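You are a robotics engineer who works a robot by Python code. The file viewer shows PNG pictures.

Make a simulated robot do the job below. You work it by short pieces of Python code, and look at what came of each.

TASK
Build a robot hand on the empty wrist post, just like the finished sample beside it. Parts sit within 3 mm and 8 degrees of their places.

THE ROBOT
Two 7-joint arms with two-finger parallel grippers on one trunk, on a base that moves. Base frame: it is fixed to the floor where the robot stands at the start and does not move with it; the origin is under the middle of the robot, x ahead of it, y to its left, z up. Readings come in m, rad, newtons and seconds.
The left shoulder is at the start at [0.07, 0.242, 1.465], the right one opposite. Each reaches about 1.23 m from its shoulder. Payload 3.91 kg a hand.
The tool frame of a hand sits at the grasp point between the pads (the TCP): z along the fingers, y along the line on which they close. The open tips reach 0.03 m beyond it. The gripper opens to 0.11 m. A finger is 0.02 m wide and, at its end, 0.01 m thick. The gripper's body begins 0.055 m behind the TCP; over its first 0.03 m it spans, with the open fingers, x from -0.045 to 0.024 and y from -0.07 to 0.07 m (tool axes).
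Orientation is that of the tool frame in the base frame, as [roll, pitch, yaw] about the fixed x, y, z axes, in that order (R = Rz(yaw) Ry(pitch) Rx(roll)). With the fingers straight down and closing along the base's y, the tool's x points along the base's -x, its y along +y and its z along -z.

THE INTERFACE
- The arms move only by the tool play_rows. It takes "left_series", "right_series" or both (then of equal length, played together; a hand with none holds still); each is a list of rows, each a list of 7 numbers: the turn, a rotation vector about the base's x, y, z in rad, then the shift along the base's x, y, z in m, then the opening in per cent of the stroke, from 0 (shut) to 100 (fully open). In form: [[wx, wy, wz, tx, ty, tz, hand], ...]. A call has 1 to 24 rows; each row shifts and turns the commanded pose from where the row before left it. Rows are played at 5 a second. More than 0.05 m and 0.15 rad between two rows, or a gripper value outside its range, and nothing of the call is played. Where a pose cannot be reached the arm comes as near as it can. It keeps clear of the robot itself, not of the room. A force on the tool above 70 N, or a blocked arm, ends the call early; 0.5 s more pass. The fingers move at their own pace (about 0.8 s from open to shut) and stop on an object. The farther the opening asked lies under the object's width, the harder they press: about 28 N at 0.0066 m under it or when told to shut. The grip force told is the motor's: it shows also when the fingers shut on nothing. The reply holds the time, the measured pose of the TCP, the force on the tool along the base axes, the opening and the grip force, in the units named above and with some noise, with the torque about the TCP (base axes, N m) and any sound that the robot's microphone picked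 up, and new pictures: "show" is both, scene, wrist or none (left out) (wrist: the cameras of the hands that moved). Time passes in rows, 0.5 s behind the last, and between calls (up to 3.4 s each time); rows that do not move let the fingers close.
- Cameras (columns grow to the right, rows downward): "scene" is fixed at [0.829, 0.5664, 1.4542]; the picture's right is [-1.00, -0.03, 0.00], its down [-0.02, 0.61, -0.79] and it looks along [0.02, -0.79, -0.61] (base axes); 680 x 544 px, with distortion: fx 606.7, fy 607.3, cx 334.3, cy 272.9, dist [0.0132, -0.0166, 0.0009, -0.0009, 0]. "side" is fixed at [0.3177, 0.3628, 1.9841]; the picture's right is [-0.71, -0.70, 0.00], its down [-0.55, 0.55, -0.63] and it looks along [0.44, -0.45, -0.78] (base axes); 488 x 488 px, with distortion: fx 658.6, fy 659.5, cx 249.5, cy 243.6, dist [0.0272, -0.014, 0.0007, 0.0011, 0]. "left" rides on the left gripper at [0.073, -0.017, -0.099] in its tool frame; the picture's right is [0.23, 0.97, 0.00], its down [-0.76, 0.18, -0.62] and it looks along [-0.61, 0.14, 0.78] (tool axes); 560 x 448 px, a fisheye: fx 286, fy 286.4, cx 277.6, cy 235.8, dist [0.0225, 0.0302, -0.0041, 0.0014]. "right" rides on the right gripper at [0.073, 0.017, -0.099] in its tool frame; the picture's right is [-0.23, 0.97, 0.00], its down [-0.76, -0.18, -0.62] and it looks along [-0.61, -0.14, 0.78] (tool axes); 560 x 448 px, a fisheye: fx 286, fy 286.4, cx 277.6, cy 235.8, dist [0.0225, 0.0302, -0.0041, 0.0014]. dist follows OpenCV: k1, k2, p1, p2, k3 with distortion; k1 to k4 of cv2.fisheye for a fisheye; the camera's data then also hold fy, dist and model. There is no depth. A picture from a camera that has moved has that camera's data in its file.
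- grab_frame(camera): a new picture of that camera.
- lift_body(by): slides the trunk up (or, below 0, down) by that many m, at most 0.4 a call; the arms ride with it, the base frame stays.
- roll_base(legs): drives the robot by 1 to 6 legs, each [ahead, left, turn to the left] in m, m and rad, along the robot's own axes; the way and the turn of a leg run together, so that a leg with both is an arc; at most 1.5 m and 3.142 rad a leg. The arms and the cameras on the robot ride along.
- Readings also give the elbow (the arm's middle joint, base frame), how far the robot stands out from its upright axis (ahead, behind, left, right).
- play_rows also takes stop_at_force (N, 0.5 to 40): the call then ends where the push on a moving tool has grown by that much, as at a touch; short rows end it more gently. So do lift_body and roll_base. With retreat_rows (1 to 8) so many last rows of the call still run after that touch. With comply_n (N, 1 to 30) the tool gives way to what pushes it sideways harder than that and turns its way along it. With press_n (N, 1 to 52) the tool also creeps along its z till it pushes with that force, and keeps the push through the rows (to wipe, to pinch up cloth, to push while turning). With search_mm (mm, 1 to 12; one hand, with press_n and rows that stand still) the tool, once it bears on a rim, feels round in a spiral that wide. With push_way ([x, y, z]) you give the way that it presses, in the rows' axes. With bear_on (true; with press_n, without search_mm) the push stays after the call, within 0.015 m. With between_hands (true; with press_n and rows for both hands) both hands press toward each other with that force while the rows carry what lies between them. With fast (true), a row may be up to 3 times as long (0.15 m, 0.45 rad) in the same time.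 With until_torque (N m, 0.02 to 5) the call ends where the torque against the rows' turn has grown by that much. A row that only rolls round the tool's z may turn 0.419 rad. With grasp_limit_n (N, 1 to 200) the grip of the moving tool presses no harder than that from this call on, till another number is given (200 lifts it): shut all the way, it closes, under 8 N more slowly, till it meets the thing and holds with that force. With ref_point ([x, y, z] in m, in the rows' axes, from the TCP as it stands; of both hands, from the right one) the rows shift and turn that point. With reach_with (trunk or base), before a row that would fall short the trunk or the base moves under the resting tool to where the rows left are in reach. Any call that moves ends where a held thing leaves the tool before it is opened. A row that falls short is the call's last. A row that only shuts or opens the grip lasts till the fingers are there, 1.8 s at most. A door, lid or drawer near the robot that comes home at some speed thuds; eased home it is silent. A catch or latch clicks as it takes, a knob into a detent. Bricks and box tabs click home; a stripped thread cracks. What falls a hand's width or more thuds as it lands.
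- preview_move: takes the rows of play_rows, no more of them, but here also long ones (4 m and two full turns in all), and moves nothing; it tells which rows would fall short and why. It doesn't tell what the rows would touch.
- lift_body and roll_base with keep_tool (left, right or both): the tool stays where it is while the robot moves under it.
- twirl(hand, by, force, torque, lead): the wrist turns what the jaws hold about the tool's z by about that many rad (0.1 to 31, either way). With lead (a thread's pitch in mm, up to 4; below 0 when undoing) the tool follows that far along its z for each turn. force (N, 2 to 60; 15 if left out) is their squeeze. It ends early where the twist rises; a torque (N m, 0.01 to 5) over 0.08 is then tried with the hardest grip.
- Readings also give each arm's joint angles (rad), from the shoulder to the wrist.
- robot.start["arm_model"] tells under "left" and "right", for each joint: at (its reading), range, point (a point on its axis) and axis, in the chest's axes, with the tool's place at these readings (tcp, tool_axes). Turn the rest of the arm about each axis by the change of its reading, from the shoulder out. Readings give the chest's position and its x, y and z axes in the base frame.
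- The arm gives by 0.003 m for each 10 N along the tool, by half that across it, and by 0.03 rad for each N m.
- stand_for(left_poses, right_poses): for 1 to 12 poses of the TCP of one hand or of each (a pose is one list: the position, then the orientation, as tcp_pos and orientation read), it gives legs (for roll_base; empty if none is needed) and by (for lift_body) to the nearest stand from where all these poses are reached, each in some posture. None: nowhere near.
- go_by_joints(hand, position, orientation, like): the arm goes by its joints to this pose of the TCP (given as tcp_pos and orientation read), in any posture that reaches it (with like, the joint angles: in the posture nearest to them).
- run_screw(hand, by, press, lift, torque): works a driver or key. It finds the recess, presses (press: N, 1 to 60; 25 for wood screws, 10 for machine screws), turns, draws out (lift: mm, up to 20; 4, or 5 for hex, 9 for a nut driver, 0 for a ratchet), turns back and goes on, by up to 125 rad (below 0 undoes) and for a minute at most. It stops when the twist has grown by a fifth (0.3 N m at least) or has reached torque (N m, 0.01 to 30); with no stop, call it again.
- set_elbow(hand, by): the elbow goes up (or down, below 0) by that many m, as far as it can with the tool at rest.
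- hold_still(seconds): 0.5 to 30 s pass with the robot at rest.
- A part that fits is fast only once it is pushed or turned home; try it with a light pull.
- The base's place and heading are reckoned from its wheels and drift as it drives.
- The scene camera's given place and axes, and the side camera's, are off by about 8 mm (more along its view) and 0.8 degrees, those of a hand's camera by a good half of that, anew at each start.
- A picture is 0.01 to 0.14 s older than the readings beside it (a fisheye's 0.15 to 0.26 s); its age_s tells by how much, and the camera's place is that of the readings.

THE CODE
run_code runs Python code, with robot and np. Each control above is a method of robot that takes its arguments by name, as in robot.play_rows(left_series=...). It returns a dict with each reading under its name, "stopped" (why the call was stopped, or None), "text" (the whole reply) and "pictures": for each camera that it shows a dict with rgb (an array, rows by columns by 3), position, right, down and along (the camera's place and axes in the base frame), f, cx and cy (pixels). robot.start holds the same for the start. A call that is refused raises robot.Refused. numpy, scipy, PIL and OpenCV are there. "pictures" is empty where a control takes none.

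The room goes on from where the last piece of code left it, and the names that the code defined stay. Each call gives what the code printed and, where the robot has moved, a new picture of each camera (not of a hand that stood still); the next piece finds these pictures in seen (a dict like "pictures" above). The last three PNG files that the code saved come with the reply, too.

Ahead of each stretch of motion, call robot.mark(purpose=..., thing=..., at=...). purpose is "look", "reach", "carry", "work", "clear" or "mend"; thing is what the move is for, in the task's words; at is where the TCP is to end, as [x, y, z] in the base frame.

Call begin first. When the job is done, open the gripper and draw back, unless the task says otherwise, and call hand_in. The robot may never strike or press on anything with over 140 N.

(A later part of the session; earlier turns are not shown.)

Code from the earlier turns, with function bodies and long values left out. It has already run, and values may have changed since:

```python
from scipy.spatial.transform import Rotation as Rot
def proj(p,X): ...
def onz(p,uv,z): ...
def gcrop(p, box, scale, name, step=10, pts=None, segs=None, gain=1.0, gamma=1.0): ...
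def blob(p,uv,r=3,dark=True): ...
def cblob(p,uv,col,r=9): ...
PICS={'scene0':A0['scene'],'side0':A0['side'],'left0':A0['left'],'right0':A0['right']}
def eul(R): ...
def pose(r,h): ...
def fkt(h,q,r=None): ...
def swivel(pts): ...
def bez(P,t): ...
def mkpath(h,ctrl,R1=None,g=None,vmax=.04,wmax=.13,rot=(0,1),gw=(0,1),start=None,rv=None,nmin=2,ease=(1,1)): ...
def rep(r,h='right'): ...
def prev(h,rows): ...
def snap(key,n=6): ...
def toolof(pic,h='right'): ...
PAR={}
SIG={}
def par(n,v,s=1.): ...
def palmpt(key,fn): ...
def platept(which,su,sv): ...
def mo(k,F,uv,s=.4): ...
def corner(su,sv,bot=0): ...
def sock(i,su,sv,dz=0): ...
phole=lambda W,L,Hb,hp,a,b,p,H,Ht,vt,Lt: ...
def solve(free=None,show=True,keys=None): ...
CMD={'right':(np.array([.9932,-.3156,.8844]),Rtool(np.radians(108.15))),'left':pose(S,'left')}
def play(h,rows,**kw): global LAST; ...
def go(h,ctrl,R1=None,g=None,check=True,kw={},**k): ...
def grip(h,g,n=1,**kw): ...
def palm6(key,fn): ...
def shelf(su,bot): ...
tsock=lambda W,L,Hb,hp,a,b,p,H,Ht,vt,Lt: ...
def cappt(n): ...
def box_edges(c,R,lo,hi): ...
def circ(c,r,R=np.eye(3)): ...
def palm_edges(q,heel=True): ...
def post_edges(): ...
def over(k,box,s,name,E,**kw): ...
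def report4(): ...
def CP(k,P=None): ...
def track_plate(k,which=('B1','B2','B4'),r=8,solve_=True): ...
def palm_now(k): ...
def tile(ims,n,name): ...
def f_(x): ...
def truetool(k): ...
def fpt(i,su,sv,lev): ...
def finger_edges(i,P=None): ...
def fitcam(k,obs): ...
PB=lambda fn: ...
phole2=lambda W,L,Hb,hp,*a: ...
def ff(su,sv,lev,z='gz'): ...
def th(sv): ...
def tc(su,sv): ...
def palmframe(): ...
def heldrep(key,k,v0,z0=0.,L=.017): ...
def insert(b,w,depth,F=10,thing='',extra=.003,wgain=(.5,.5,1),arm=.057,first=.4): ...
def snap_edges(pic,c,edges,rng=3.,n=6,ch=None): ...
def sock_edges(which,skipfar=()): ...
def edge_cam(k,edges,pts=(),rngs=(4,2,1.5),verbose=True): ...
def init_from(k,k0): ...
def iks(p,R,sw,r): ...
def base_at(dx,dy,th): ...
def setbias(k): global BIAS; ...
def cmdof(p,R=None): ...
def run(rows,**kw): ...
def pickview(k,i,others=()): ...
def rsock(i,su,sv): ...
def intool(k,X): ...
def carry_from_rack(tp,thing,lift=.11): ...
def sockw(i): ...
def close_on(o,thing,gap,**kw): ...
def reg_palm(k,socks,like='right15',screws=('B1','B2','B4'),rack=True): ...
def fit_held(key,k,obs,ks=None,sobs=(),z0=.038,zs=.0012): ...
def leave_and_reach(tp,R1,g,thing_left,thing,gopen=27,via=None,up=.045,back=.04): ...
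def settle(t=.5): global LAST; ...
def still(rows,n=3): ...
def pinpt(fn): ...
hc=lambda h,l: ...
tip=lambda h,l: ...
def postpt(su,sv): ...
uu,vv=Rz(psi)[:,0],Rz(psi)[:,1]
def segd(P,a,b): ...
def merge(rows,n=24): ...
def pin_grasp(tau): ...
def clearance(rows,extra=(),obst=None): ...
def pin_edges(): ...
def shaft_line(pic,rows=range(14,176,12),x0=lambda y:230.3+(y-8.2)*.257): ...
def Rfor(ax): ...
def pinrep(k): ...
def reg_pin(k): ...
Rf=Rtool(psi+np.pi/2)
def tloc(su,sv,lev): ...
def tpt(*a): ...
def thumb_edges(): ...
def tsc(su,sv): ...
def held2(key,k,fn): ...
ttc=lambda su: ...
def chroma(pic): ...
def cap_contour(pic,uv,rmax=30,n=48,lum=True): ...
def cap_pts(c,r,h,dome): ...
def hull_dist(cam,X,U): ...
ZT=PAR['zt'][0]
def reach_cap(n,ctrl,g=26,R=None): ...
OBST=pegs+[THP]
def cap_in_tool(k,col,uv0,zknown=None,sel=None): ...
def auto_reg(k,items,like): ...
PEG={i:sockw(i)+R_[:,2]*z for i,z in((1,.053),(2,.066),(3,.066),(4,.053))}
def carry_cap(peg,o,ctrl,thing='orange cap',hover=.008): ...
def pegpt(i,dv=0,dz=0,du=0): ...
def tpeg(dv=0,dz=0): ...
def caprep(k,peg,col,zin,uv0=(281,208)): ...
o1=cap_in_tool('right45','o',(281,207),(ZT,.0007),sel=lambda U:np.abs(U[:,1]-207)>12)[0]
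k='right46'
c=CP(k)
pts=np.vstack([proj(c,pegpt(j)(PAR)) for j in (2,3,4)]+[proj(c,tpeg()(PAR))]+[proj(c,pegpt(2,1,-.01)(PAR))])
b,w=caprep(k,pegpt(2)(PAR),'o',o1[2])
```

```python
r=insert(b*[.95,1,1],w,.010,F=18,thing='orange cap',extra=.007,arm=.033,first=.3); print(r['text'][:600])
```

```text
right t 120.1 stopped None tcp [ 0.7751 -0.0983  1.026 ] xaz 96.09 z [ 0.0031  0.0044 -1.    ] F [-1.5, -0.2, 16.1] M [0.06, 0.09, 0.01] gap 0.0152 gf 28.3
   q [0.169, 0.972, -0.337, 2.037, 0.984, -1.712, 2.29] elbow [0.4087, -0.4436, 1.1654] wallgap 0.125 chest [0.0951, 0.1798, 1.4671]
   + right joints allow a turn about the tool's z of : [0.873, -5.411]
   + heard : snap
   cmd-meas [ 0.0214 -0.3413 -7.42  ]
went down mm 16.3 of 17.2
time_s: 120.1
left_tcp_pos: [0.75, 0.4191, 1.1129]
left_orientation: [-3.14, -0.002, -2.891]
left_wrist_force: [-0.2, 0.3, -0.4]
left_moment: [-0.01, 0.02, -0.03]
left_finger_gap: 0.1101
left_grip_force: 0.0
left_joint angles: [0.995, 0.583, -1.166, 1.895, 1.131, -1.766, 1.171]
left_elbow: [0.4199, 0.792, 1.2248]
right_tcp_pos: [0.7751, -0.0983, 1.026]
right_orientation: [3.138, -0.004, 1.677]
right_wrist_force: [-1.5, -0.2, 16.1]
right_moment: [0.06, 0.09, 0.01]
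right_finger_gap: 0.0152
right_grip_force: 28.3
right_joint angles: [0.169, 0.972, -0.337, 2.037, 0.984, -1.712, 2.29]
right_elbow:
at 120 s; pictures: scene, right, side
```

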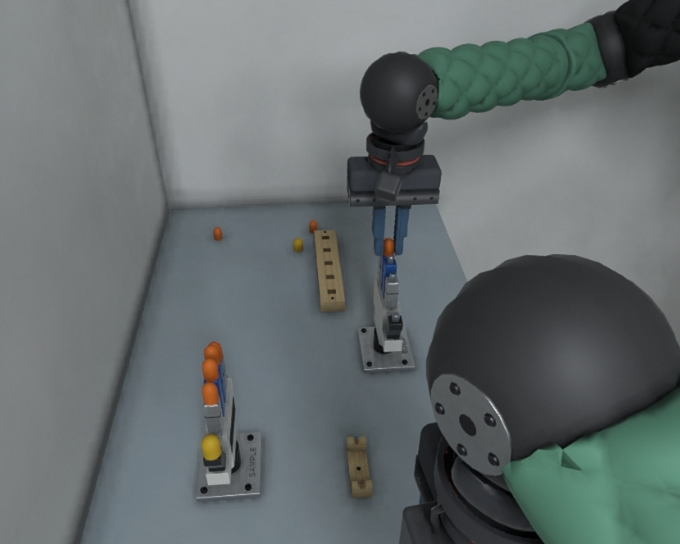

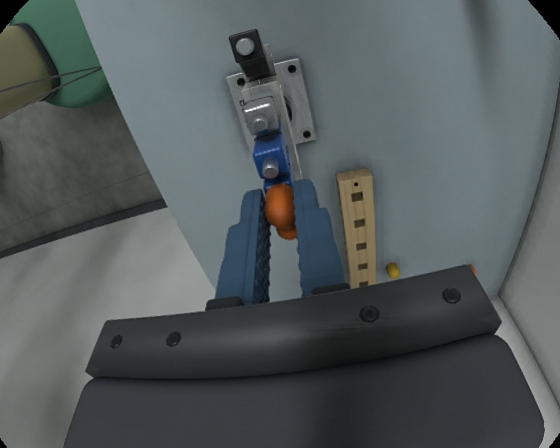

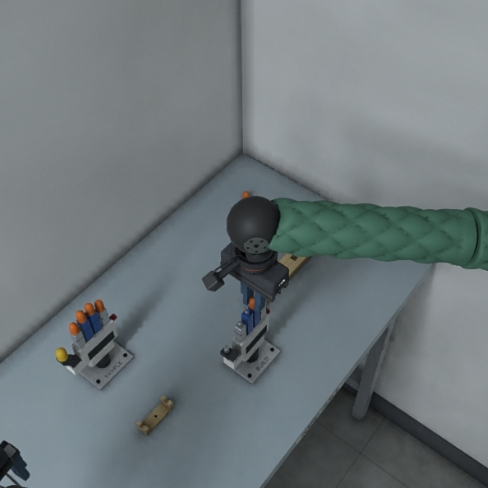

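```python
OBST[1]=OBST[1]+[0,0,.014]
def letgo(thing,g=27,up=.025,side=(0.001,-.001)):
    p=CMD['right'][0]
    rows=[[0,0,0,0,0,.003,g],[0,0,0,0,0,.004,g],[0,0,0,0,0,.012,g],[0,0,0,*side,up,g]]
    robot.mark(purpose='clear',thing=thing,at=(p+[*side,.019+up]).tolist())
    return play('right',rows)
r=letgo('orange cap')
BIAS=(np.array([-.0010,.0005,-.0043]),np.eye(3))
r=reach_cap('C3',lambda p,t:[p+[.01,-.01,.025],p+[.06,-.09,.02],t+[-.02,.04,.16]])
k='right47'; snap(k); init_from(k,'right44'); c=CP(k); print(proj(c,PAR['R1']),proj(c,PAR['R2']),proj(c,cappt('CY')(PAR)))
```

```text
right t 121.4 stopped None tcp [ 0.7761 -0.0986  1.061 ] xaz 96.09 z [-0.     0.006 -1.   ] F [-0.3, 0.2, -0.2] M [-0.03, -0.02, 0.0] gap 0.0299 gf 0.0
   q [0.197, 0.99, -0.309, 2.073, 1.03, -1.765, 2.307] elbow [0.4142, -0.4491, 1.1736] wallgap 0.119 chest [0.0986, 0.179, 1.4684]
   + right joints allow a turn about the tool's z of : [0.873, -5.411]
   cmd-meas [ 0.0214 -1.0413  1.58  ]
[[0.794, -0.128, 1.074], [0.809, -0.161, 1.071], [0.823, -0.193, 1.063], [0.836, -0.226, 1.051], [0.847, -0.258, 1.038], [0.858, -0.288, 1.022], [0.868, -0.318, 1.003], [0.878, -0.346, 0.981], [0.886, -0.371, 0.956], [0.894, -0.392, 0.928], [0.899, -0.407, 0.895], [0.901, -0.412, 0.868], [0.901, -0.412, 0.859], [0.901, -0.412, 0.855]]
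[0.039 0.053 0.077 0.107 0.126 0.134 0.147 0.165 0.184 0.205 0.22  0.226 0.226 0.226]
16 rows: every row is in reach
right t 124.6 stopped None tcp [ 0.9001 -0.411   0.8541] xaz 96.20 z [-0.0069  0.0023 -1.    ] F [0.6, -0.5, 0.3] M [-0.02, -0.02, 0.03] gap 0.029 gf 0.0
   q [0.173, 0.99, -0.267, 1.281, 1.033, -1.361, 1.609] elbow [0.4112, -0.4509, 1.1722] wallgap 0.117 chest [0.0989, 0.177, 1.4661]
   + left_mean force : [0.07, -0.32, -0.21]
   + right_mean force : [-0.27, -0.07, 0.13]
   + right joints allow a turn about the tool's z of : [2.618, -4.712]
   cmd-meas [ 1.2342 -1.4257  1.0758]
[[  62.3575 -278.2814]] [[212.03  159.796]] [[316.9898  76.7324]]
at 125 s; pictures: scene, right, side
```

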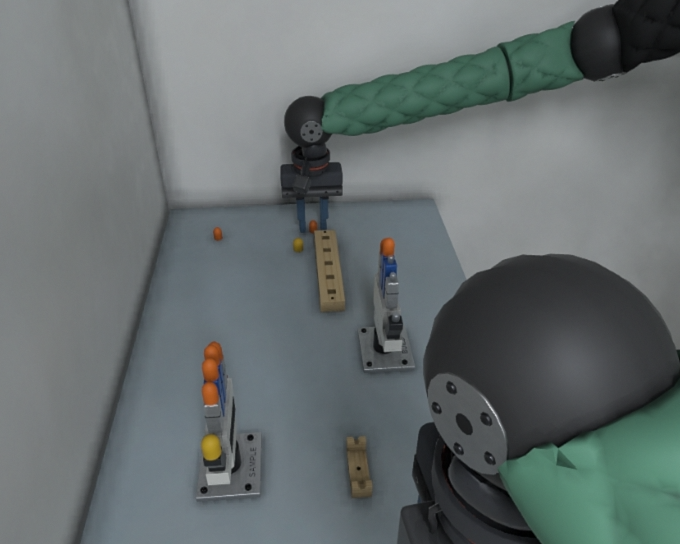

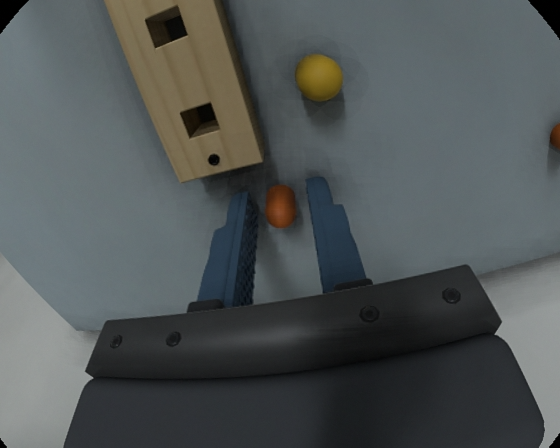

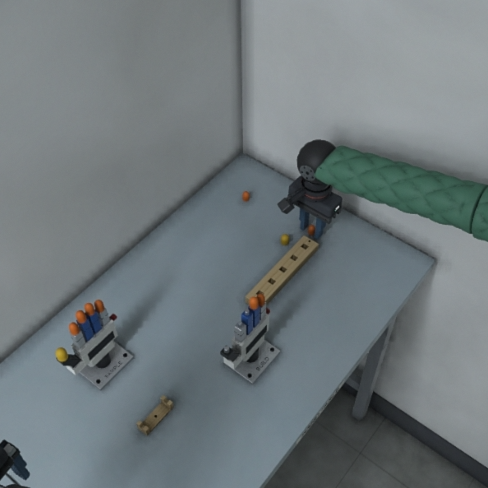

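```python
SIG['e_'+k]=(PAR['e_right44'].copy(),np.array([.002]*3+[.0015]*3))
mo(k,lambda P:P['R2'],blob(PICS[k],blob(PICS[k],(213.5,159.5),7),7),.5); mo(k,cappt('CY'),cblob(PICS[k],(319,77),None,30),1.)
solve(free=['e_'+k],keys=[k]); setbias(k)
o,X,U=cap_in_tool(k,'o',(281,206),(ZT,.0007)); print(X)
assert abs(o[0])<.003 and abs(o[1])<.003
r=close_on(o,'orange cap',(.013,.018))
snap('right48'); init_from('right48','right47')
o1=cap_in_tool('right48','o',(281,207),(ZT,.0007),sel=lambda U:np.abs(U[:,1]-207)>12)[0]
```

```text
cost 0.6 n 14
  e_right47 [-0.0007 -0.0007  0.0006 -0.0022 -0.0002  0.0004] +- [2.  2.  2.  0.3 0.4 0.8]
   right47 rms 0.28 max 0.50;
bias mm [-0.7873  0.9039 -4.472 ] mrad [ 1.4855  6.1816 -7.3297]
cap base in tool mm [-0.5967 -0.2528 34.506 ] n 48 rms px 0.18
[ 0.9001 -0.4121  0.8162]
right t 125.2 stopped None tcp [ 0.8996 -0.4106  0.8539] xaz 96.20 z [-0.0062  0.0054 -1.    ] F [0.3, 0.4, 0.2] M [-0.02, 0.01, 0.0] gap 0.0147 gf 28.1
   q [0.173, 0.99, -0.267, 1.281, 1.033, -1.363, 1.609] elbow [0.4112, -0.4509, 1.1722] wallgap 0.117 chest [0.0989, 0.1771, 1.4661]
   + left_mean force : [0.27, -0.01, 0.08]
   + right_mean force : [0.11, -0.08, -0.1]
   + right joints allow a turn about the tool's z of : [2.618, -4.712]
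   cmd-meas [ 1.7342 -1.8257  1.2758]
cap base in tool mm [-0.4609  0.3366 33.6534] n 25 rms px 0.49
at 125 s; pictures: scene, right, side
```

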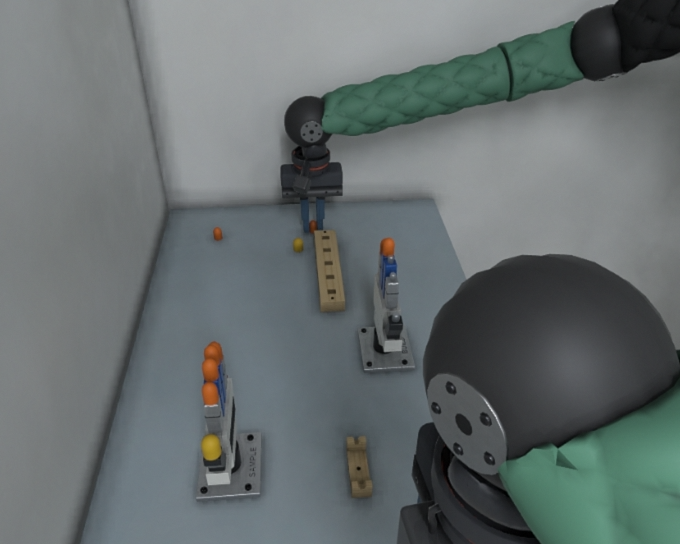

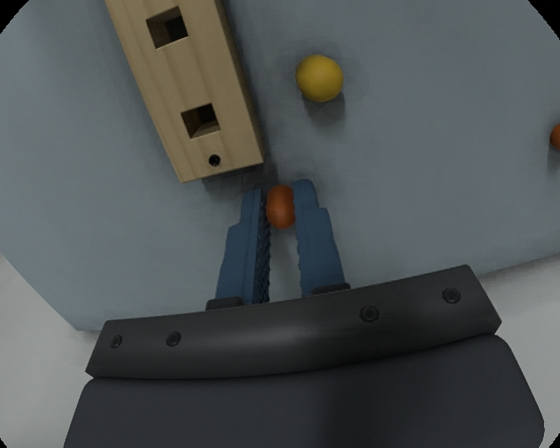

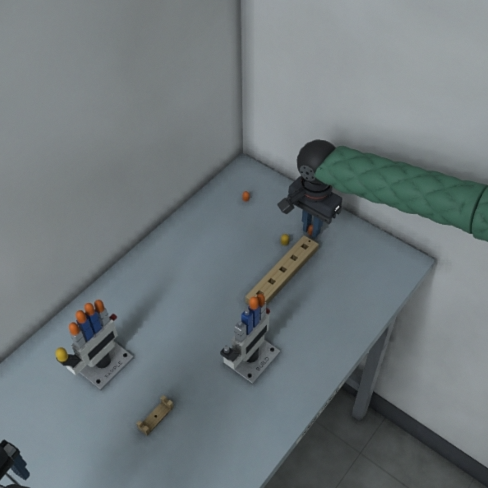

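```python
BIAS=(np.array([-.0005,.0006,-.0039]),np.eye(3))
r=carry_cap(pegpt(3)(PAR),o1,lambda p,t:[p+[-.01,.03,.22],t+[.05,-.03,.06],t+[.015,.003,.04]],thing='orange cap',hover=.008)
k='right49'; snap(k); auto_reg(k,['B3','B4','R1'],'right46'); c=CP(k)
pts=np.vstack([proj(c,pegpt(j)(PAR)) for j in (3,4)]+[proj(c,tpeg()(PAR))]+[proj(c,pegpt(3,1,-.01)(PAR)),proj(c,pegpt(3,0,-.01)(PAR))]); print(pts)
gcrop(PICS[k],(255,130,305,195),13,'a.png',gamma=.7,step=5,pts=pts)
gcrop(PICS[k],(230,50,290,110),10,'b.png',gamma=.8,step=5,pts=pts)
```

```text
[[0.901, -0.412, 0.871], [0.899, -0.405, 0.907], [0.895, -0.391, 0.94], [0.89, -0.371, 0.969], [0.882, -0.346, 0.994], [0.874, -0.318, 1.015], [0.865, -0.288, 1.033], [0.855, -0.257, 1.048], [0.844, -0.225, 1.06], [0.833, -0.192, 1.069], [0.82, -0.158, 1.074], [0.806, -0.125, 1.076], [0.789, -0.094, 1.072], [0.775, -0.078, 1.056], [0.772, -0.078, 1.044]]
[0.226 0.219 0.205 0.188 0.172 0.157 0.146 0.138 0.11  0.081 0.056 0.038 0.027 0.014 0.009]
18 rows: every row is in reach
right t 128.9 stopped None tcp [ 0.7715 -0.0765  1.0415] xaz 96.20 z [-0.0062  0.0054 -1.    ] F [0.0, 0.1, -0.2] M [-0.02, -0.01, 0.02] gap 0.0147 gf 27.7
   q [0.244, 0.995, -0.415, 2.068, 1.023, -1.726, 2.358] elbow [0.4268, -0.4465, 1.1788] wallgap 0.120 chest [0.0984, 0.1787, 1.4683]
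   + left_mean force : [0.13, 0.19, -0.04]
   + right_mean force : [-0.36, 0.17, -0.13]
   + right joints allow a turn about the tool's z of : [0.873, -5.411]
   cmd-meas [ 0.9934 -1.3305  2.244 ]
cost 0.6 n 16
  e_right49 [-0.0001 -0.0003  0.0001 -0.0015  0.001   0.0002] +- [2.  1.9 1.9 0.7 0.9 1.6]
   right49 rms 0.06 max 0.09;
[[281.6553 189.9825]
 [273.3471 149.2655]
 [259.4205  75.4918]
 [279.9949 175.9872]
 [281.5289 181.7065]]
at 129 s; pictures: scene, right, side, a.png, b.png
```

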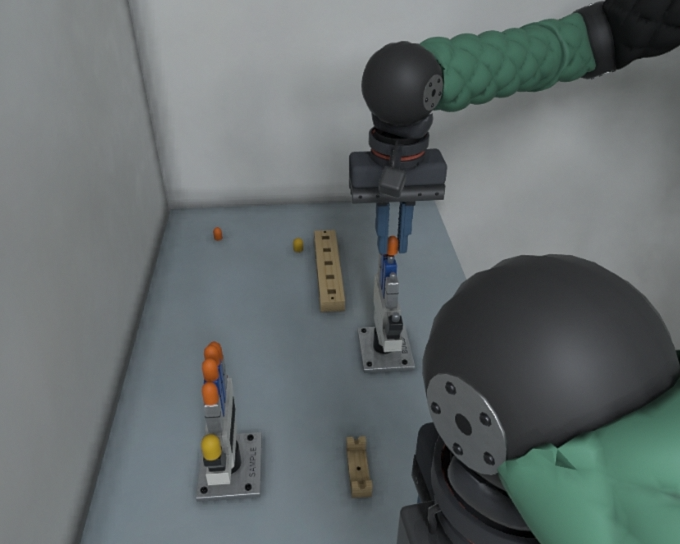

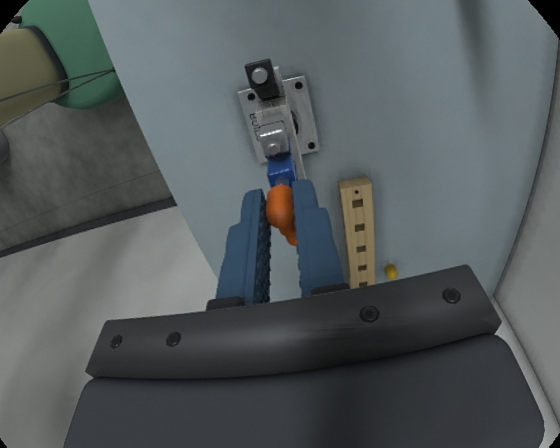

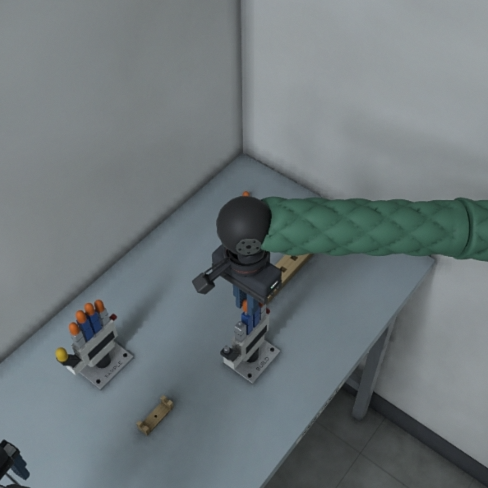

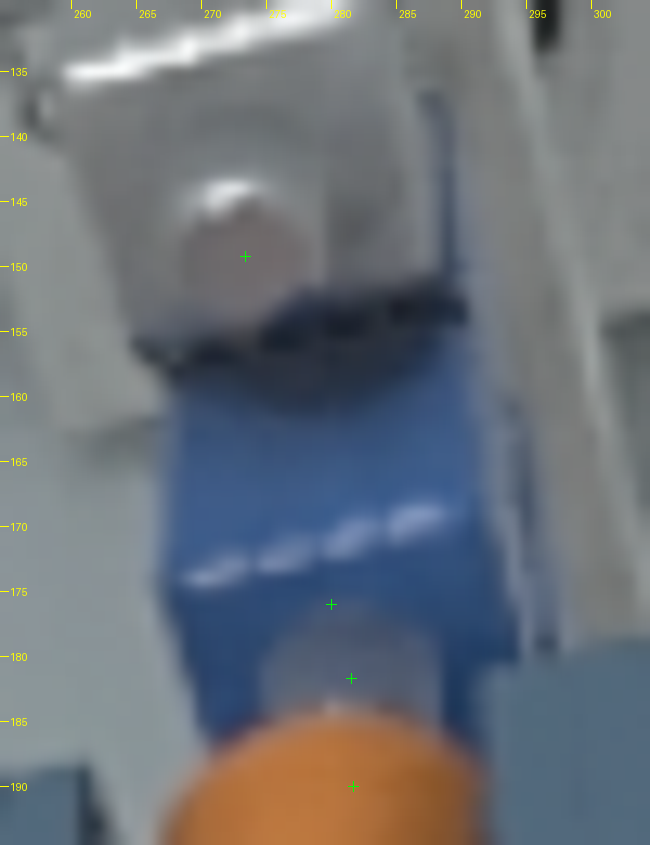

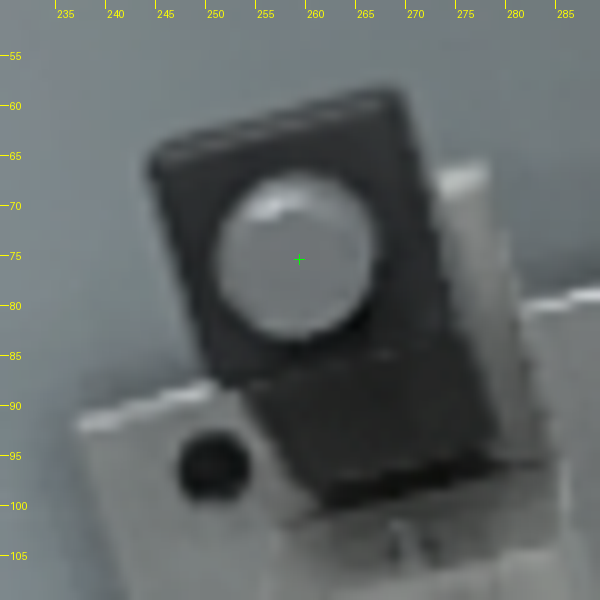

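```python
mo(k,pegpt(4),(273.3,149.6),.5); mo(k,tpeg(),(259.1,75.9),.5)
mo(k,pegpt(3,0,-.01),(281.6,182.0),.5); mo(k,pegpt(3,1,-.01),(280.3,175.8),.6)
solve(free=['e_'+k,'palmB','pg3','pg4','pgt'],keys=[k])
b,w=caprep(k,pegpt(3)(PAR),'o',o1[2]); setbias(k)
assert np.abs(b[:2]).max()<.002
r=insert(b*[.95,1,1],w,.010,F=18,thing='orange cap',extra=.007,arm=.033,first=.3)
```

```text
cost 1.4 n 36
  e_right49 [-0.0007 -0.0005  0.0004 -0.0014  0.0007  0.    ] +- [1.8 1.8 1.9 0.6 0.7 1.2]
  palmB [ 0.7732 -0.0872  0.9316  0.0036 -0.0028  0.1066] +- [0.3 0.3 0.1 4.6 4.6 5.4]
  pg3 [ 0.0002 -0.0001] +- [0.3 0.4]
  pg4 [-0. -0.] +- [0.3 0.4]
  pgt [-0.0003 -0.0002] +- [0.4 0.4]
   right49 rms 0.13 max 0.27;
cap base in tool mm [-0.5016  0.1327 33.79  ] n 21 rms px 1.27
cap base from peg top mm [-0.5822  0.4075  8.2938] tilt deg [-0.0844  0.5127 -0.    ]
bias mm [-0.9065  1.071  -3.4728] mrad [ 1.4521  6.3485 -5.1088]
right t 131.1 stopped stopped in row 7 (right hand): the force on the tool changed by as much as was asked; the commanded pose now lies on the row's line, as far along as the tool got tcp [ 0.7724 -0.0764  1.0252] xaz 96.31 z [-0.0024  0.0068 -1.    ] F [0.2, 2.3, 2.4] M [0.06, 0.01, -0.03] gap 0.0147 gf 27.9
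   q [0.229, 0.988, -0.421, 2.053, 1.0, -1.698, 2.346] elbow [0.4251, -0.4422, 1.1709] wallgap 0.124 chest [0.0984, 0.1787, 1.4682]
   + right joints allow a turn about the tool's z of : [0.873, -5.411]
   + heard : snap
   + stopped in row 7 (right hand) : the force on the tool changed by as much as was asked; the commanded pose now lies on the row's line, as far along as the tool got
   cmd-meas [0. 0. 0.]
went down mm 16.3 of 18.3
at 131 s; pictures: scene, right, side
```

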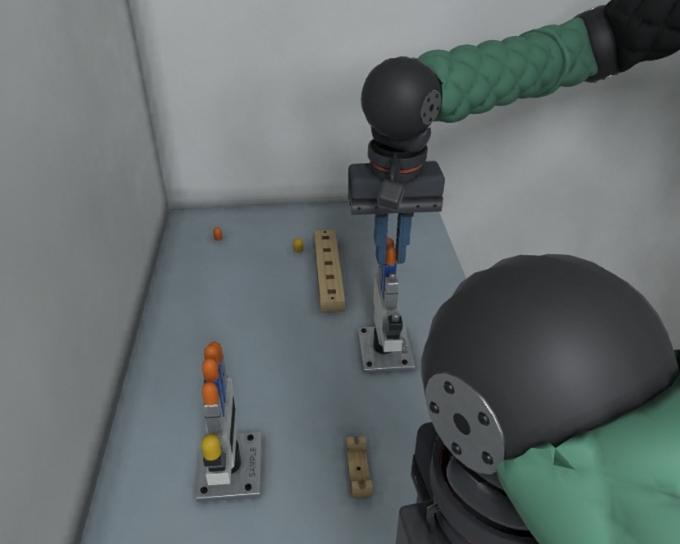

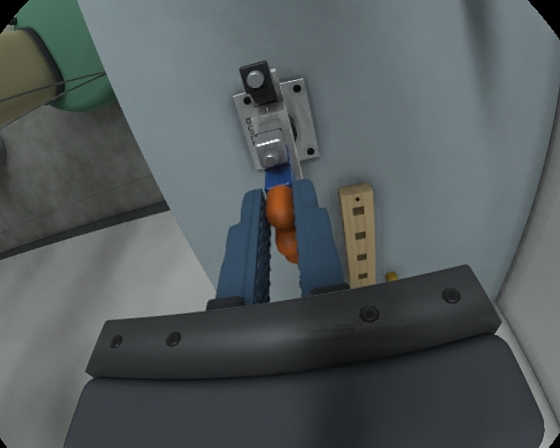

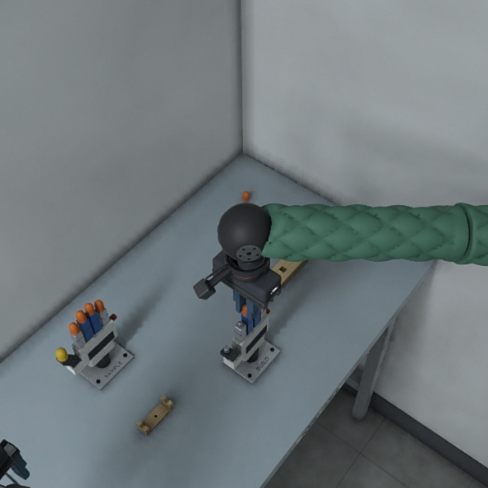

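```python
snap('scene50'); snap('side50')
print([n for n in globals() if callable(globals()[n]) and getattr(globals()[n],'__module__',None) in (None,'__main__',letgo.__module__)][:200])
print(PAR['C1'],PAR['CY'])
```

```text
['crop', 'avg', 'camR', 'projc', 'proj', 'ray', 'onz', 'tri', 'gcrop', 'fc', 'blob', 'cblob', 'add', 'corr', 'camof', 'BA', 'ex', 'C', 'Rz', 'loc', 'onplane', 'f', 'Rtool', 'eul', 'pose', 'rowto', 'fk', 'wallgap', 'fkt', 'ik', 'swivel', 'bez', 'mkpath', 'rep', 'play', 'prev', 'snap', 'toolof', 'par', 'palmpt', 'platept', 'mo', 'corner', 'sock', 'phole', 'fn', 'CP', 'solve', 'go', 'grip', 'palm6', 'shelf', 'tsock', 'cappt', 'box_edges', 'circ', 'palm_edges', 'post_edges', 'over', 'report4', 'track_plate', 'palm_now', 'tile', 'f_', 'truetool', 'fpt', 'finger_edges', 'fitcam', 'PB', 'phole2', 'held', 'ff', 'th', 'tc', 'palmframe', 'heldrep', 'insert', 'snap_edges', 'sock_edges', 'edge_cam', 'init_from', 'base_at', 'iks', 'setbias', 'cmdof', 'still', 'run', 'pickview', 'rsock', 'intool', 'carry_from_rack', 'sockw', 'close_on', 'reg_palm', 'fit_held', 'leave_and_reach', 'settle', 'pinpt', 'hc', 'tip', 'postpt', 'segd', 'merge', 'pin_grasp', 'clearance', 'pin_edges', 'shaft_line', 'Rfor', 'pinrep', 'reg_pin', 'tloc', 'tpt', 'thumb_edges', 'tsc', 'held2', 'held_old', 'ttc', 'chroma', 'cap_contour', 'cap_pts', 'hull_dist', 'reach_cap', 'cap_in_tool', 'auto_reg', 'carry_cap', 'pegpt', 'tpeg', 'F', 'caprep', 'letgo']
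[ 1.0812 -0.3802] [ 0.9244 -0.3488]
at 131 s; pictures: none, as the robot has not moved
```

```python
c=CP('scene50')
for uv in [(166,209),(150,275),(120,395),(82,540),(435,199),(218,238)]: print(uv,onz(c,uv,ZT))
p,R=CMD['right']; tp=np.r_[PAR['C1'],ZT+.034]
rv=Rot.from_matrix(Rf@R.T).as_rotvec()
r=robot.preview_move(right_series=[[0,0,0,0,0,.05,27],[*rv,*(tp+[0,0,.1]-p-[0,0,.05]),26],[0,0,0,0,0,-.1,26]]); print(r['text'] if isinstance(r,dict) else r)
gcrop(PICS['scene50'],(120,170,330,330),4,'a.png',gamma=.7,step=20)
```

```text
(166, 209) [ 1.2069 -0.48    0.8169]
(150, 275) [ 1.1783 -0.258   0.8169]
(120, 395) [1.144  0.0168 0.8169]
(82, 540) [1.1196 0.2278 0.8169]
(435, 199) [ 0.6482 -0.5443  0.8169]
(218, 238) [ 1.0805 -0.3786  0.8169]
every row is in reach
at 131 s; pictures: scene, side, a.png
```

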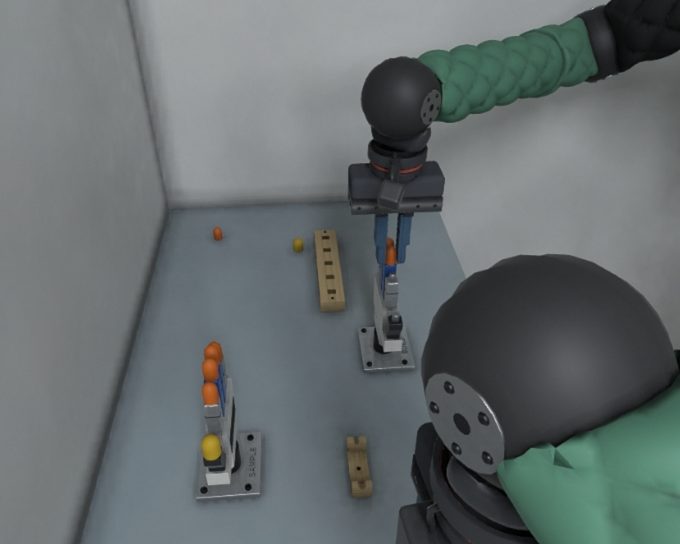

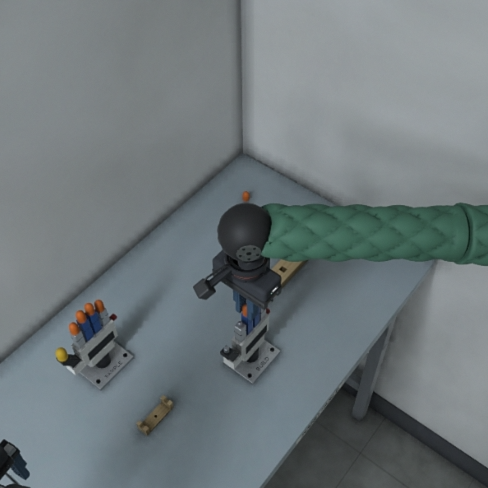

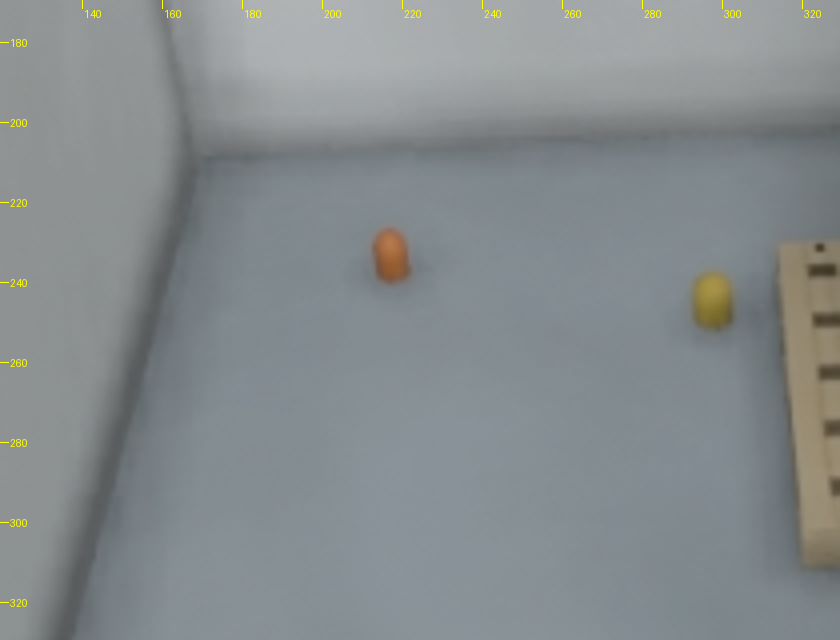

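```python
OBST[2]=OBST[2]+[0,0,.014]
p=CMD['right'][0]
rows=[[0,0,0,0,0,.0,27],[0,0,0,0,0,.002,27],[0,0,0,0,0,.012,27],[0,0,0,0.001,0,.025,27]]
robot.mark(purpose='clear',thing='orange cap',at=(p+[0.001,0,.039]).tolist())
r=play('right',rows)
# re-sync tracked command using the usual lag after a rise
e=CMD['right'][0]-pose(r,'right')[0]; print(e)
BIAS=(np.array([-.0012,.0003,-.0043])-np.clip(e-np.array([.0002,-.0015,.001]),-.003,.003),np.eye(3)); print(BIAS[0])
r=reach_cap('C1',lambda p,t:[p+[.02,0,.025],p+[.11,-.07,.02],t+[-.04,.04,.15]])
k='right51'; snap(k); init_from(k,'right47'); c=CP(k); print(proj(c,PAR['R1']),proj(c,PAR['R2']),proj(c,cappt('CY')(PAR)))
```

```text
right t 132.8 stopped None tcp [ 0.7727 -0.0761  1.0651] xaz 96.31 z [-0.0004  0.007  -1.    ] F [-0.9, -0.1, 0.4] M [0.02, -0.01, -0.02] gap 0.0295 gf 0.1
   q [0.258, 1.002, -0.394, 2.089, 1.045, -1.751, 2.365] elbow [0.4303, -0.446, 1.1827] wallgap 0.120 chest [0.0983, 0.1787, 1.4683]
   + right joints allow a turn about the tool's z of : [0.873, -5.411]
   cmd-meas [ 0.7 -0.3 -0.9]
[ 0.0007 -0.0003 -0.0009]
[-0.0017 -0.0009 -0.0024]
[[0.803, -0.093, 1.075], [0.832, -0.117, 1.073], [0.859, -0.142, 1.067], [0.885, -0.167, 1.059], [0.91, -0.192, 1.049], [0.935, -0.218, 1.037], [0.959, -0.243, 1.023], [0.982, -0.268, 1.008], [1.004, -0.293, 0.992], [1.026, -0.316, 0.972], [1.046, -0.339, 0.95], [1.064, -0.358, 0.924], [1.077, -0.373, 0.893], [1.082, -0.379, 0.866], [1.083, -0.379, 0.857], [1.083, -0.379, 0.853]]
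[0.033 0.041 0.065 0.093 0.124 0.156 0.179 0.206 0.233 0.261 0.286 0.31  0.329 0.336 0.337 0.337]
18 rows: every row is in reach
right t 136.5 stopped None tcp [ 1.0815 -0.38    0.8523] xaz 96.43 z [ 0.0036  0.0004 -1.    ] F [0.2, 0.0, 0.2] M [0.01, 0.0, 0.01] gap 0.0287 gf 0.0
   q [0.747, 0.735, -0.496, 0.628, 0.888, -1.33, 1.358] elbow [0.5964, -0.3033, 1.1872] wallgap 0.244 chest [0.1015, 0.177, 1.469]
   + left_mean force : [0.43, 0.0, 0.09]
   + right_mean force : [0.06, -0.33, 0.22]
   + right joints allow a turn about the tool's z of : [1.745, -4.363]
   cmd-meas [1.3638 0.7297 0.9758]
[[-156.0846   -2.1509]] [[ -0.887  248.8558]] [[ 27.3693 198.0974]]
at 137 s; pictures: scene, right, side
```

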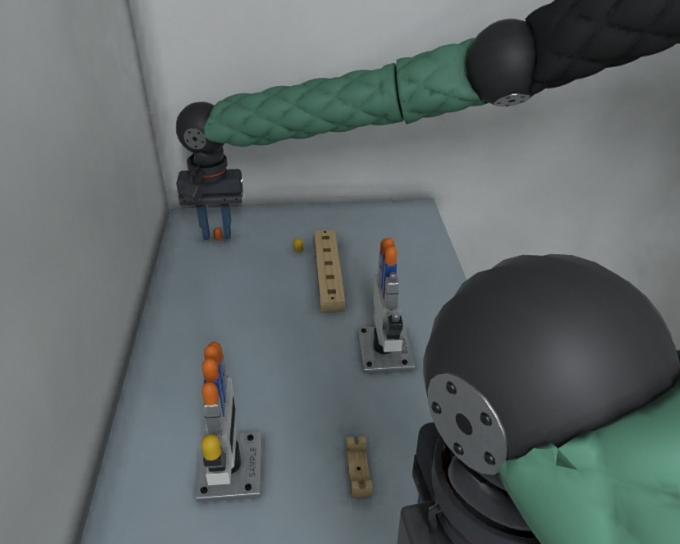

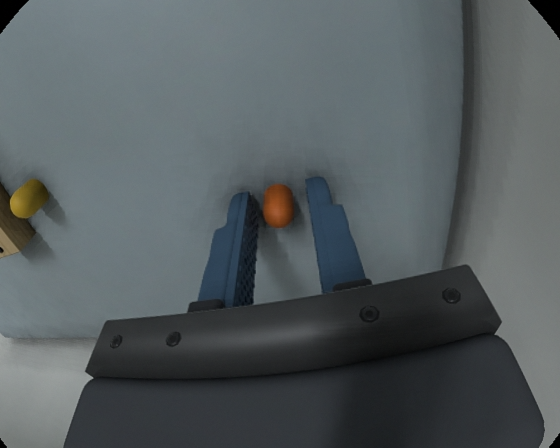

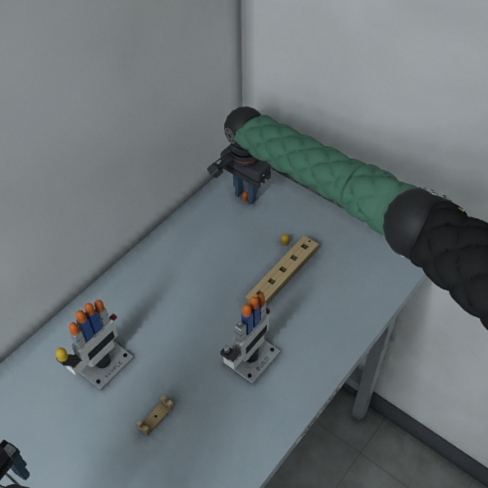

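```python
setbias(k)
o,X,U=cap_in_tool(k,'o',(279,205),(ZT,.001)); print(X)
assert abs(o[0])<.003 and abs(o[1])<.003
r=close_on(o,'orange cap',(.013,.018))
snap('right52'); init_from('right52','right51')
o1=cap_in_tool('right52','o',(281,207),(ZT,.001),sel=lambda U:np.abs(U[:,1]-207)>12)[0]
```

```text
bias mm [-0.2088 -2.3327 -3.3992] mrad [-4.8577 -3.6231 -2.8874]
cap base in tool mm [ 0.5117 -1.3141 33.7063] n 48 rms px 0.19
[ 1.0814 -0.3814  0.8162]
right t 137.2 stopped None tcp [ 1.0811 -0.38    0.8524] xaz 96.43 z [ 0.0016  0.0002 -1.    ] F [0.1, -0.1, -0.4] M [-0.02, -0.01, 0.01] gap 0.0149 gf 27.6
   q [0.747, 0.735, -0.496, 0.63, 0.888, -1.332, 1.358] elbow [0.5964, -0.3033, 1.1872] wallgap 0.244 chest [0.1014, 0.1769, 1.469]
   + right joints allow a turn about the tool's z of : [1.745, -4.363]
   cmd-meas [0.4576 0.5854 0.8758]
cap base in tool mm [ 0.5627 -0.0309 33.1501] n 25 rms px 0.56
at 137 s; pictures: scene, right, side
```

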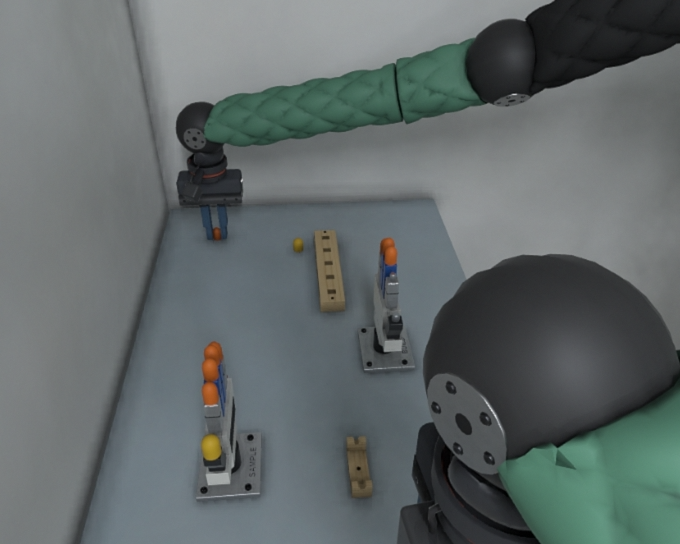

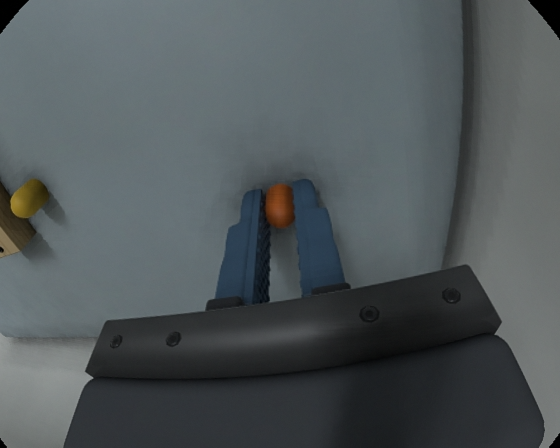

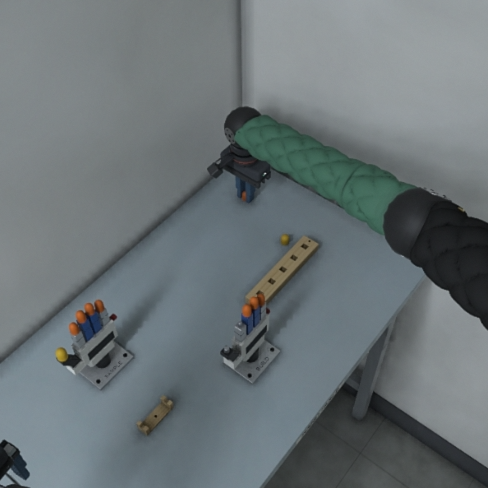

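```python
BIAS=(np.array([-.0010,-.0006,-.0026]),np.eye(3))
r=carry_cap(pegpt(4)(PAR)+vv*.001,o1,lambda p,t:[p+[-.05,.05,.19],t+[.08,-.03,.05],t+[.015,.018,.04]],thing='orange cap',hover=.008)
k='right53'; snap(k); auto_reg(k,['B3','B4','R1'],'right49'); c=CP(k)
pts=np.vstack([proj(c,pegpt(j)(PAR)) for j in (4,)]+[proj(c,tpeg()(PAR))]+[proj(c,pegpt(4,1,-.01)(PAR)),proj(c,pegpt(4,0,-.01)(PAR))]); print(pts)
gcrop(PICS[k],(255,150,305,195),14,'a.png',gamma=.8,step=5,pts=pts)
gcrop(PICS[k],(235,70,295,135),10,'b.png',gamma=.8,step=5,pts=pts)
```

```text
[[1.081, -0.378, 0.87], [1.072, -0.369, 0.906], [1.058, -0.352, 0.936], [1.039, -0.33, 0.961], [1.019, -0.306, 0.982], [0.997, -0.28, 0.999], [0.975, -0.253, 1.014], [0.952, -0.226, 1.026], [0.928, -0.198, 1.036], [0.903, -0.171, 1.045], [0.878, -0.143, 1.051], [0.852, -0.116, 1.056], [0.825, -0.09, 1.057], [0.796, -0.066, 1.054], [0.774, -0.055, 1.041], [0.771, -0.056, 1.029]]
[0.335 0.323 0.302 0.278 0.251 0.222 0.193 0.166 0.142 0.108 0.076 0.05  0.026 0.012 0.011 0.008]
Traceback (most recent call last):
  File "code104", line 2, in <module>
    r=carry_cap(pegpt(4)(PAR)+vv*.001,o1,lambda p,t:[p+[-.05,.05,.19],t+[.08,-.03,.05],t+[.015,.018,.04]],thing='orange cap',hover=.008)
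  File "code83", line 22, in carry_cap
    assert cl[:-2].min()>.012
           ^^^^^^^^^^^^^^^^^^
AssertionError
at 137 s; pictures: none, as the robot has not moved
```

```python
r=carry_cap(pegpt(4)(PAR)+vv*.0015,o1,lambda p,t:[p+[-.05,.05,.19],t+[.08,-.01,.05],t+[.015,.035,.055]],thing='orange cap',hover=.008)
k='right53'; snap(k); auto_reg(k,['B3','B4','R1'],'right49'); c=CP(k)
pts=np.vstack([proj(c,pegpt(j)(PAR)) for j in (4,)]+[proj(c,tpeg()(PAR))]+[proj(c,pegpt(4,1,-.01)(PAR)),proj(c,pegpt(4,0,-.01)(PAR))]); print(pts)
gcrop(PICS[k],(255,150,305,195),14,'a.png',gamma=.8,step=5,pts=pts)
gcrop(PICS[k],(235,70,295,135),10,'b.png',gamma=.8,step=5,pts=pts)
```

```text
[[1.081, -0.379, 0.869], [1.073, -0.37, 0.903], [1.06, -0.353, 0.932], [1.043, -0.333, 0.957], [1.025, -0.309, 0.977], [1.005, -0.284, 0.994], [0.984, -0.259, 1.009], [0.963, -0.232, 1.022], [0.942, -0.206, 1.033], [0.919, -0.179, 1.042], [0.896, -0.153, 1.05], [0.873, -0.126, 1.056], [0.848, -0.1, 1.061], [0.821, -0.076, 1.062], [0.792, -0.056, 1.057], [0.773, -0.053, 1.041], [0.771, -0.056, 1.029]]
[0.335 0.324 0.305 0.282 0.257 0.229 0.202 0.176 0.152 0.125 0.095 0.07  0.045 0.026 0.018 0.013 0.008]
20 rows: every row is in reach
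right t 141.6 stopped None tcp [ 0.7717 -0.057   1.0297] xaz 96.31 z [ 0.0038 -0.0016 -1.    ] F [0.0, 0.2, -0.7] M [0.0, 0.02, -0.01] gap 0.0149 gf 28.5
   q [0.251, 0.949, -0.438, 2.061, 0.972, -1.737, 2.363] elbow [0.4314, -0.4301, 1.1611] wallgap 0.136 chest [0.0983, 0.179, 1.4666]
   + left_mean force : [0.12, -0.05, 0.04]
   + right_mean force : [-0.29, -0.05, -0.01]
   + right joints allow a turn about the tool's z of : [0.873, -5.411]
   cmd-meas [-0.9786  1.0627 -1.1686]
cost 0.7 n 16
  e_right53 [-0.0001 -0.0003  0.0001 -0.0023  0.0004 -0.0007] +- [2.  1.9 1.9 0.7 0.9 1.6]
   right53 rms 0.08 max 0.16;
[[278.0116 189.8919]
 [262.7095 109.0047]
 [276.3746 175.8587]
 [277.934  181.5588]]
at 142 s; pictures: scene, right, side, a.png, b.png
```

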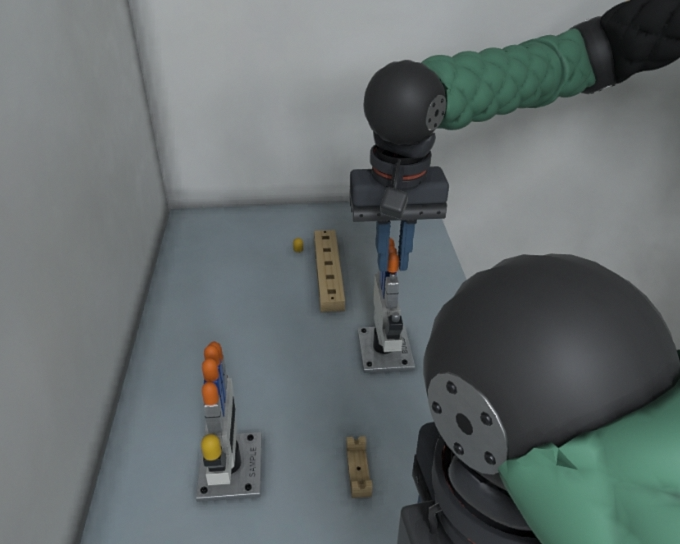

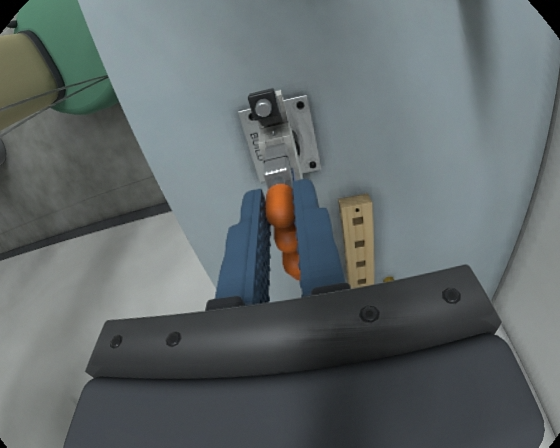

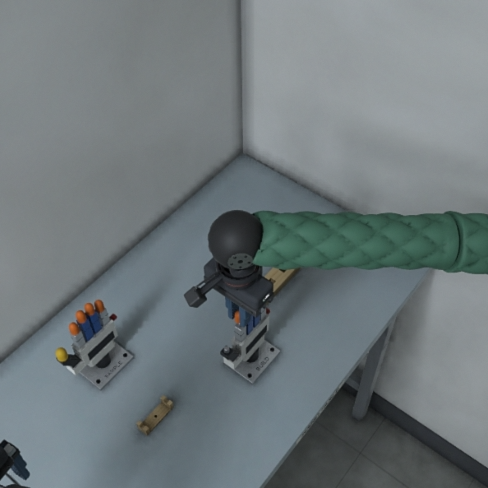

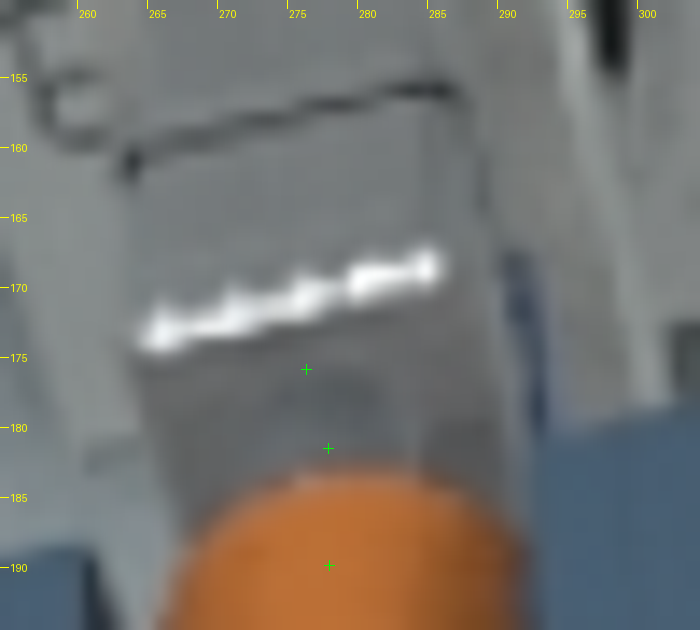

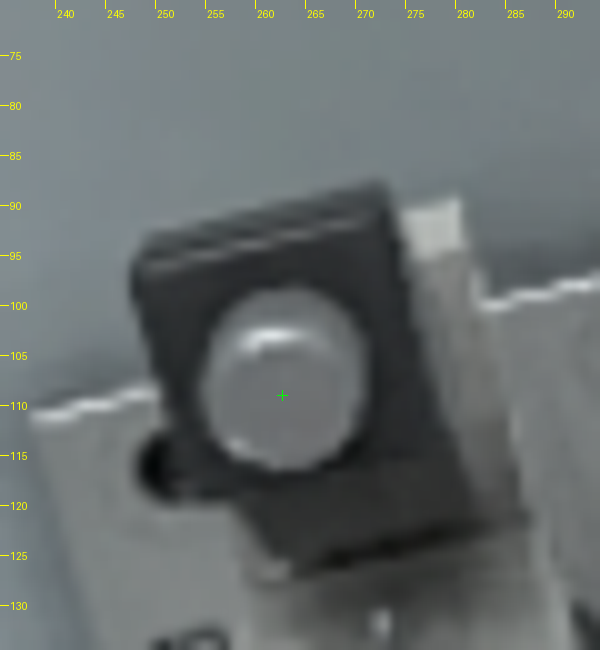

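```python
mo(k,tpeg(),(262.8,109.3),.5); mo(k,pegpt(4,0,-.01),(277.9,181.4),.5)
solve(free=['e_'+k,'palmB','pg4','pgt'],keys=[k])
pt,Rt=truetool(k); c_,R_=palmframe()
X=pt+Rt@np.array([o1[0],0,o1[2]]); print('from held offset',R_.T@(X-pegpt(4)(PAR))*1000)
U=cap_contour(PICS[k],(281,207)); 
o2,X2,U2=cap_in_tool(k,'o',(281,207),((pt+Rt@[0,0,o1[2]])[2],.0004),sel=lambda U:(U[:,1]<195))
b=R_.T@(pt+Rt@np.array([(o1[0]+o2[0])/2,o2[1]*.5,o1[2]])-pegpt(4)(PAR)); w=R_.T@np.cross(R_[:,2],-Rt[:,2]); print(b*1000,np.degrees(w)); setbias(k)
assert np.abs(b[:2]).max()<.002
r=insert(b*[.95,1,1],w,.010,F=19,thing='orange cap',extra=.006,arm=.033,first=.3)
```

```text
cost 1.1 n 30
  e_right53 [-0.0003 -0.0006  0.0002 -0.0022  0.0003 -0.001 ] +- [1.8 1.8 1.9 0.6 0.7 1.4]
  palmB [ 0.7732 -0.0871  0.9316  0.003  -0.0033  0.1058] +- [0.3 0.3 0.1 4.7 4.8 5.4]
  pg4 [0.     0.0001] +- [0.4 0.4]
  pgt [-0.0002 -0.0002] +- [0.4 0.4]
   right53 rms 0.08 max 0.16;
from held offset [1.4127 1.0095 9.2602]
cap base in tool mm [ 0.6361  0.0698 33.2323] n 12 rms px 0.78
[1.4476 1.0462 9.2598] [-0.4172  0.1365 -0.    ]
bias mm [ 0.4196 -0.665  -1.3513] mrad [-4.2049 -1.3941 -3.0151]
right t 143.2 stopped None tcp [ 0.7683 -0.0584  1.0101] xaz 96.43 z [ 0.0075  0.0009 -1.    ] F [0.8, 1.9, 17.8] M [0.07, 0.02, 0.01] gap 0.0149 gf 28.2
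   q [0.232, 0.942, -0.445, 2.044, 0.949, -1.705, 2.351] elbow [0.423, -0.4282, 1.1538] wallgap 0.139 chest [0.0959, 0.1803, 1.4683]
   + right joints allow a turn about the tool's z of : [0.873, -5.585]
   + heard : snap
   cmd-meas [ 1.1379  1.1536 -6.8285]
went down mm 19.6 of 19.3
at 143 s; pictures: scene, right, side
```

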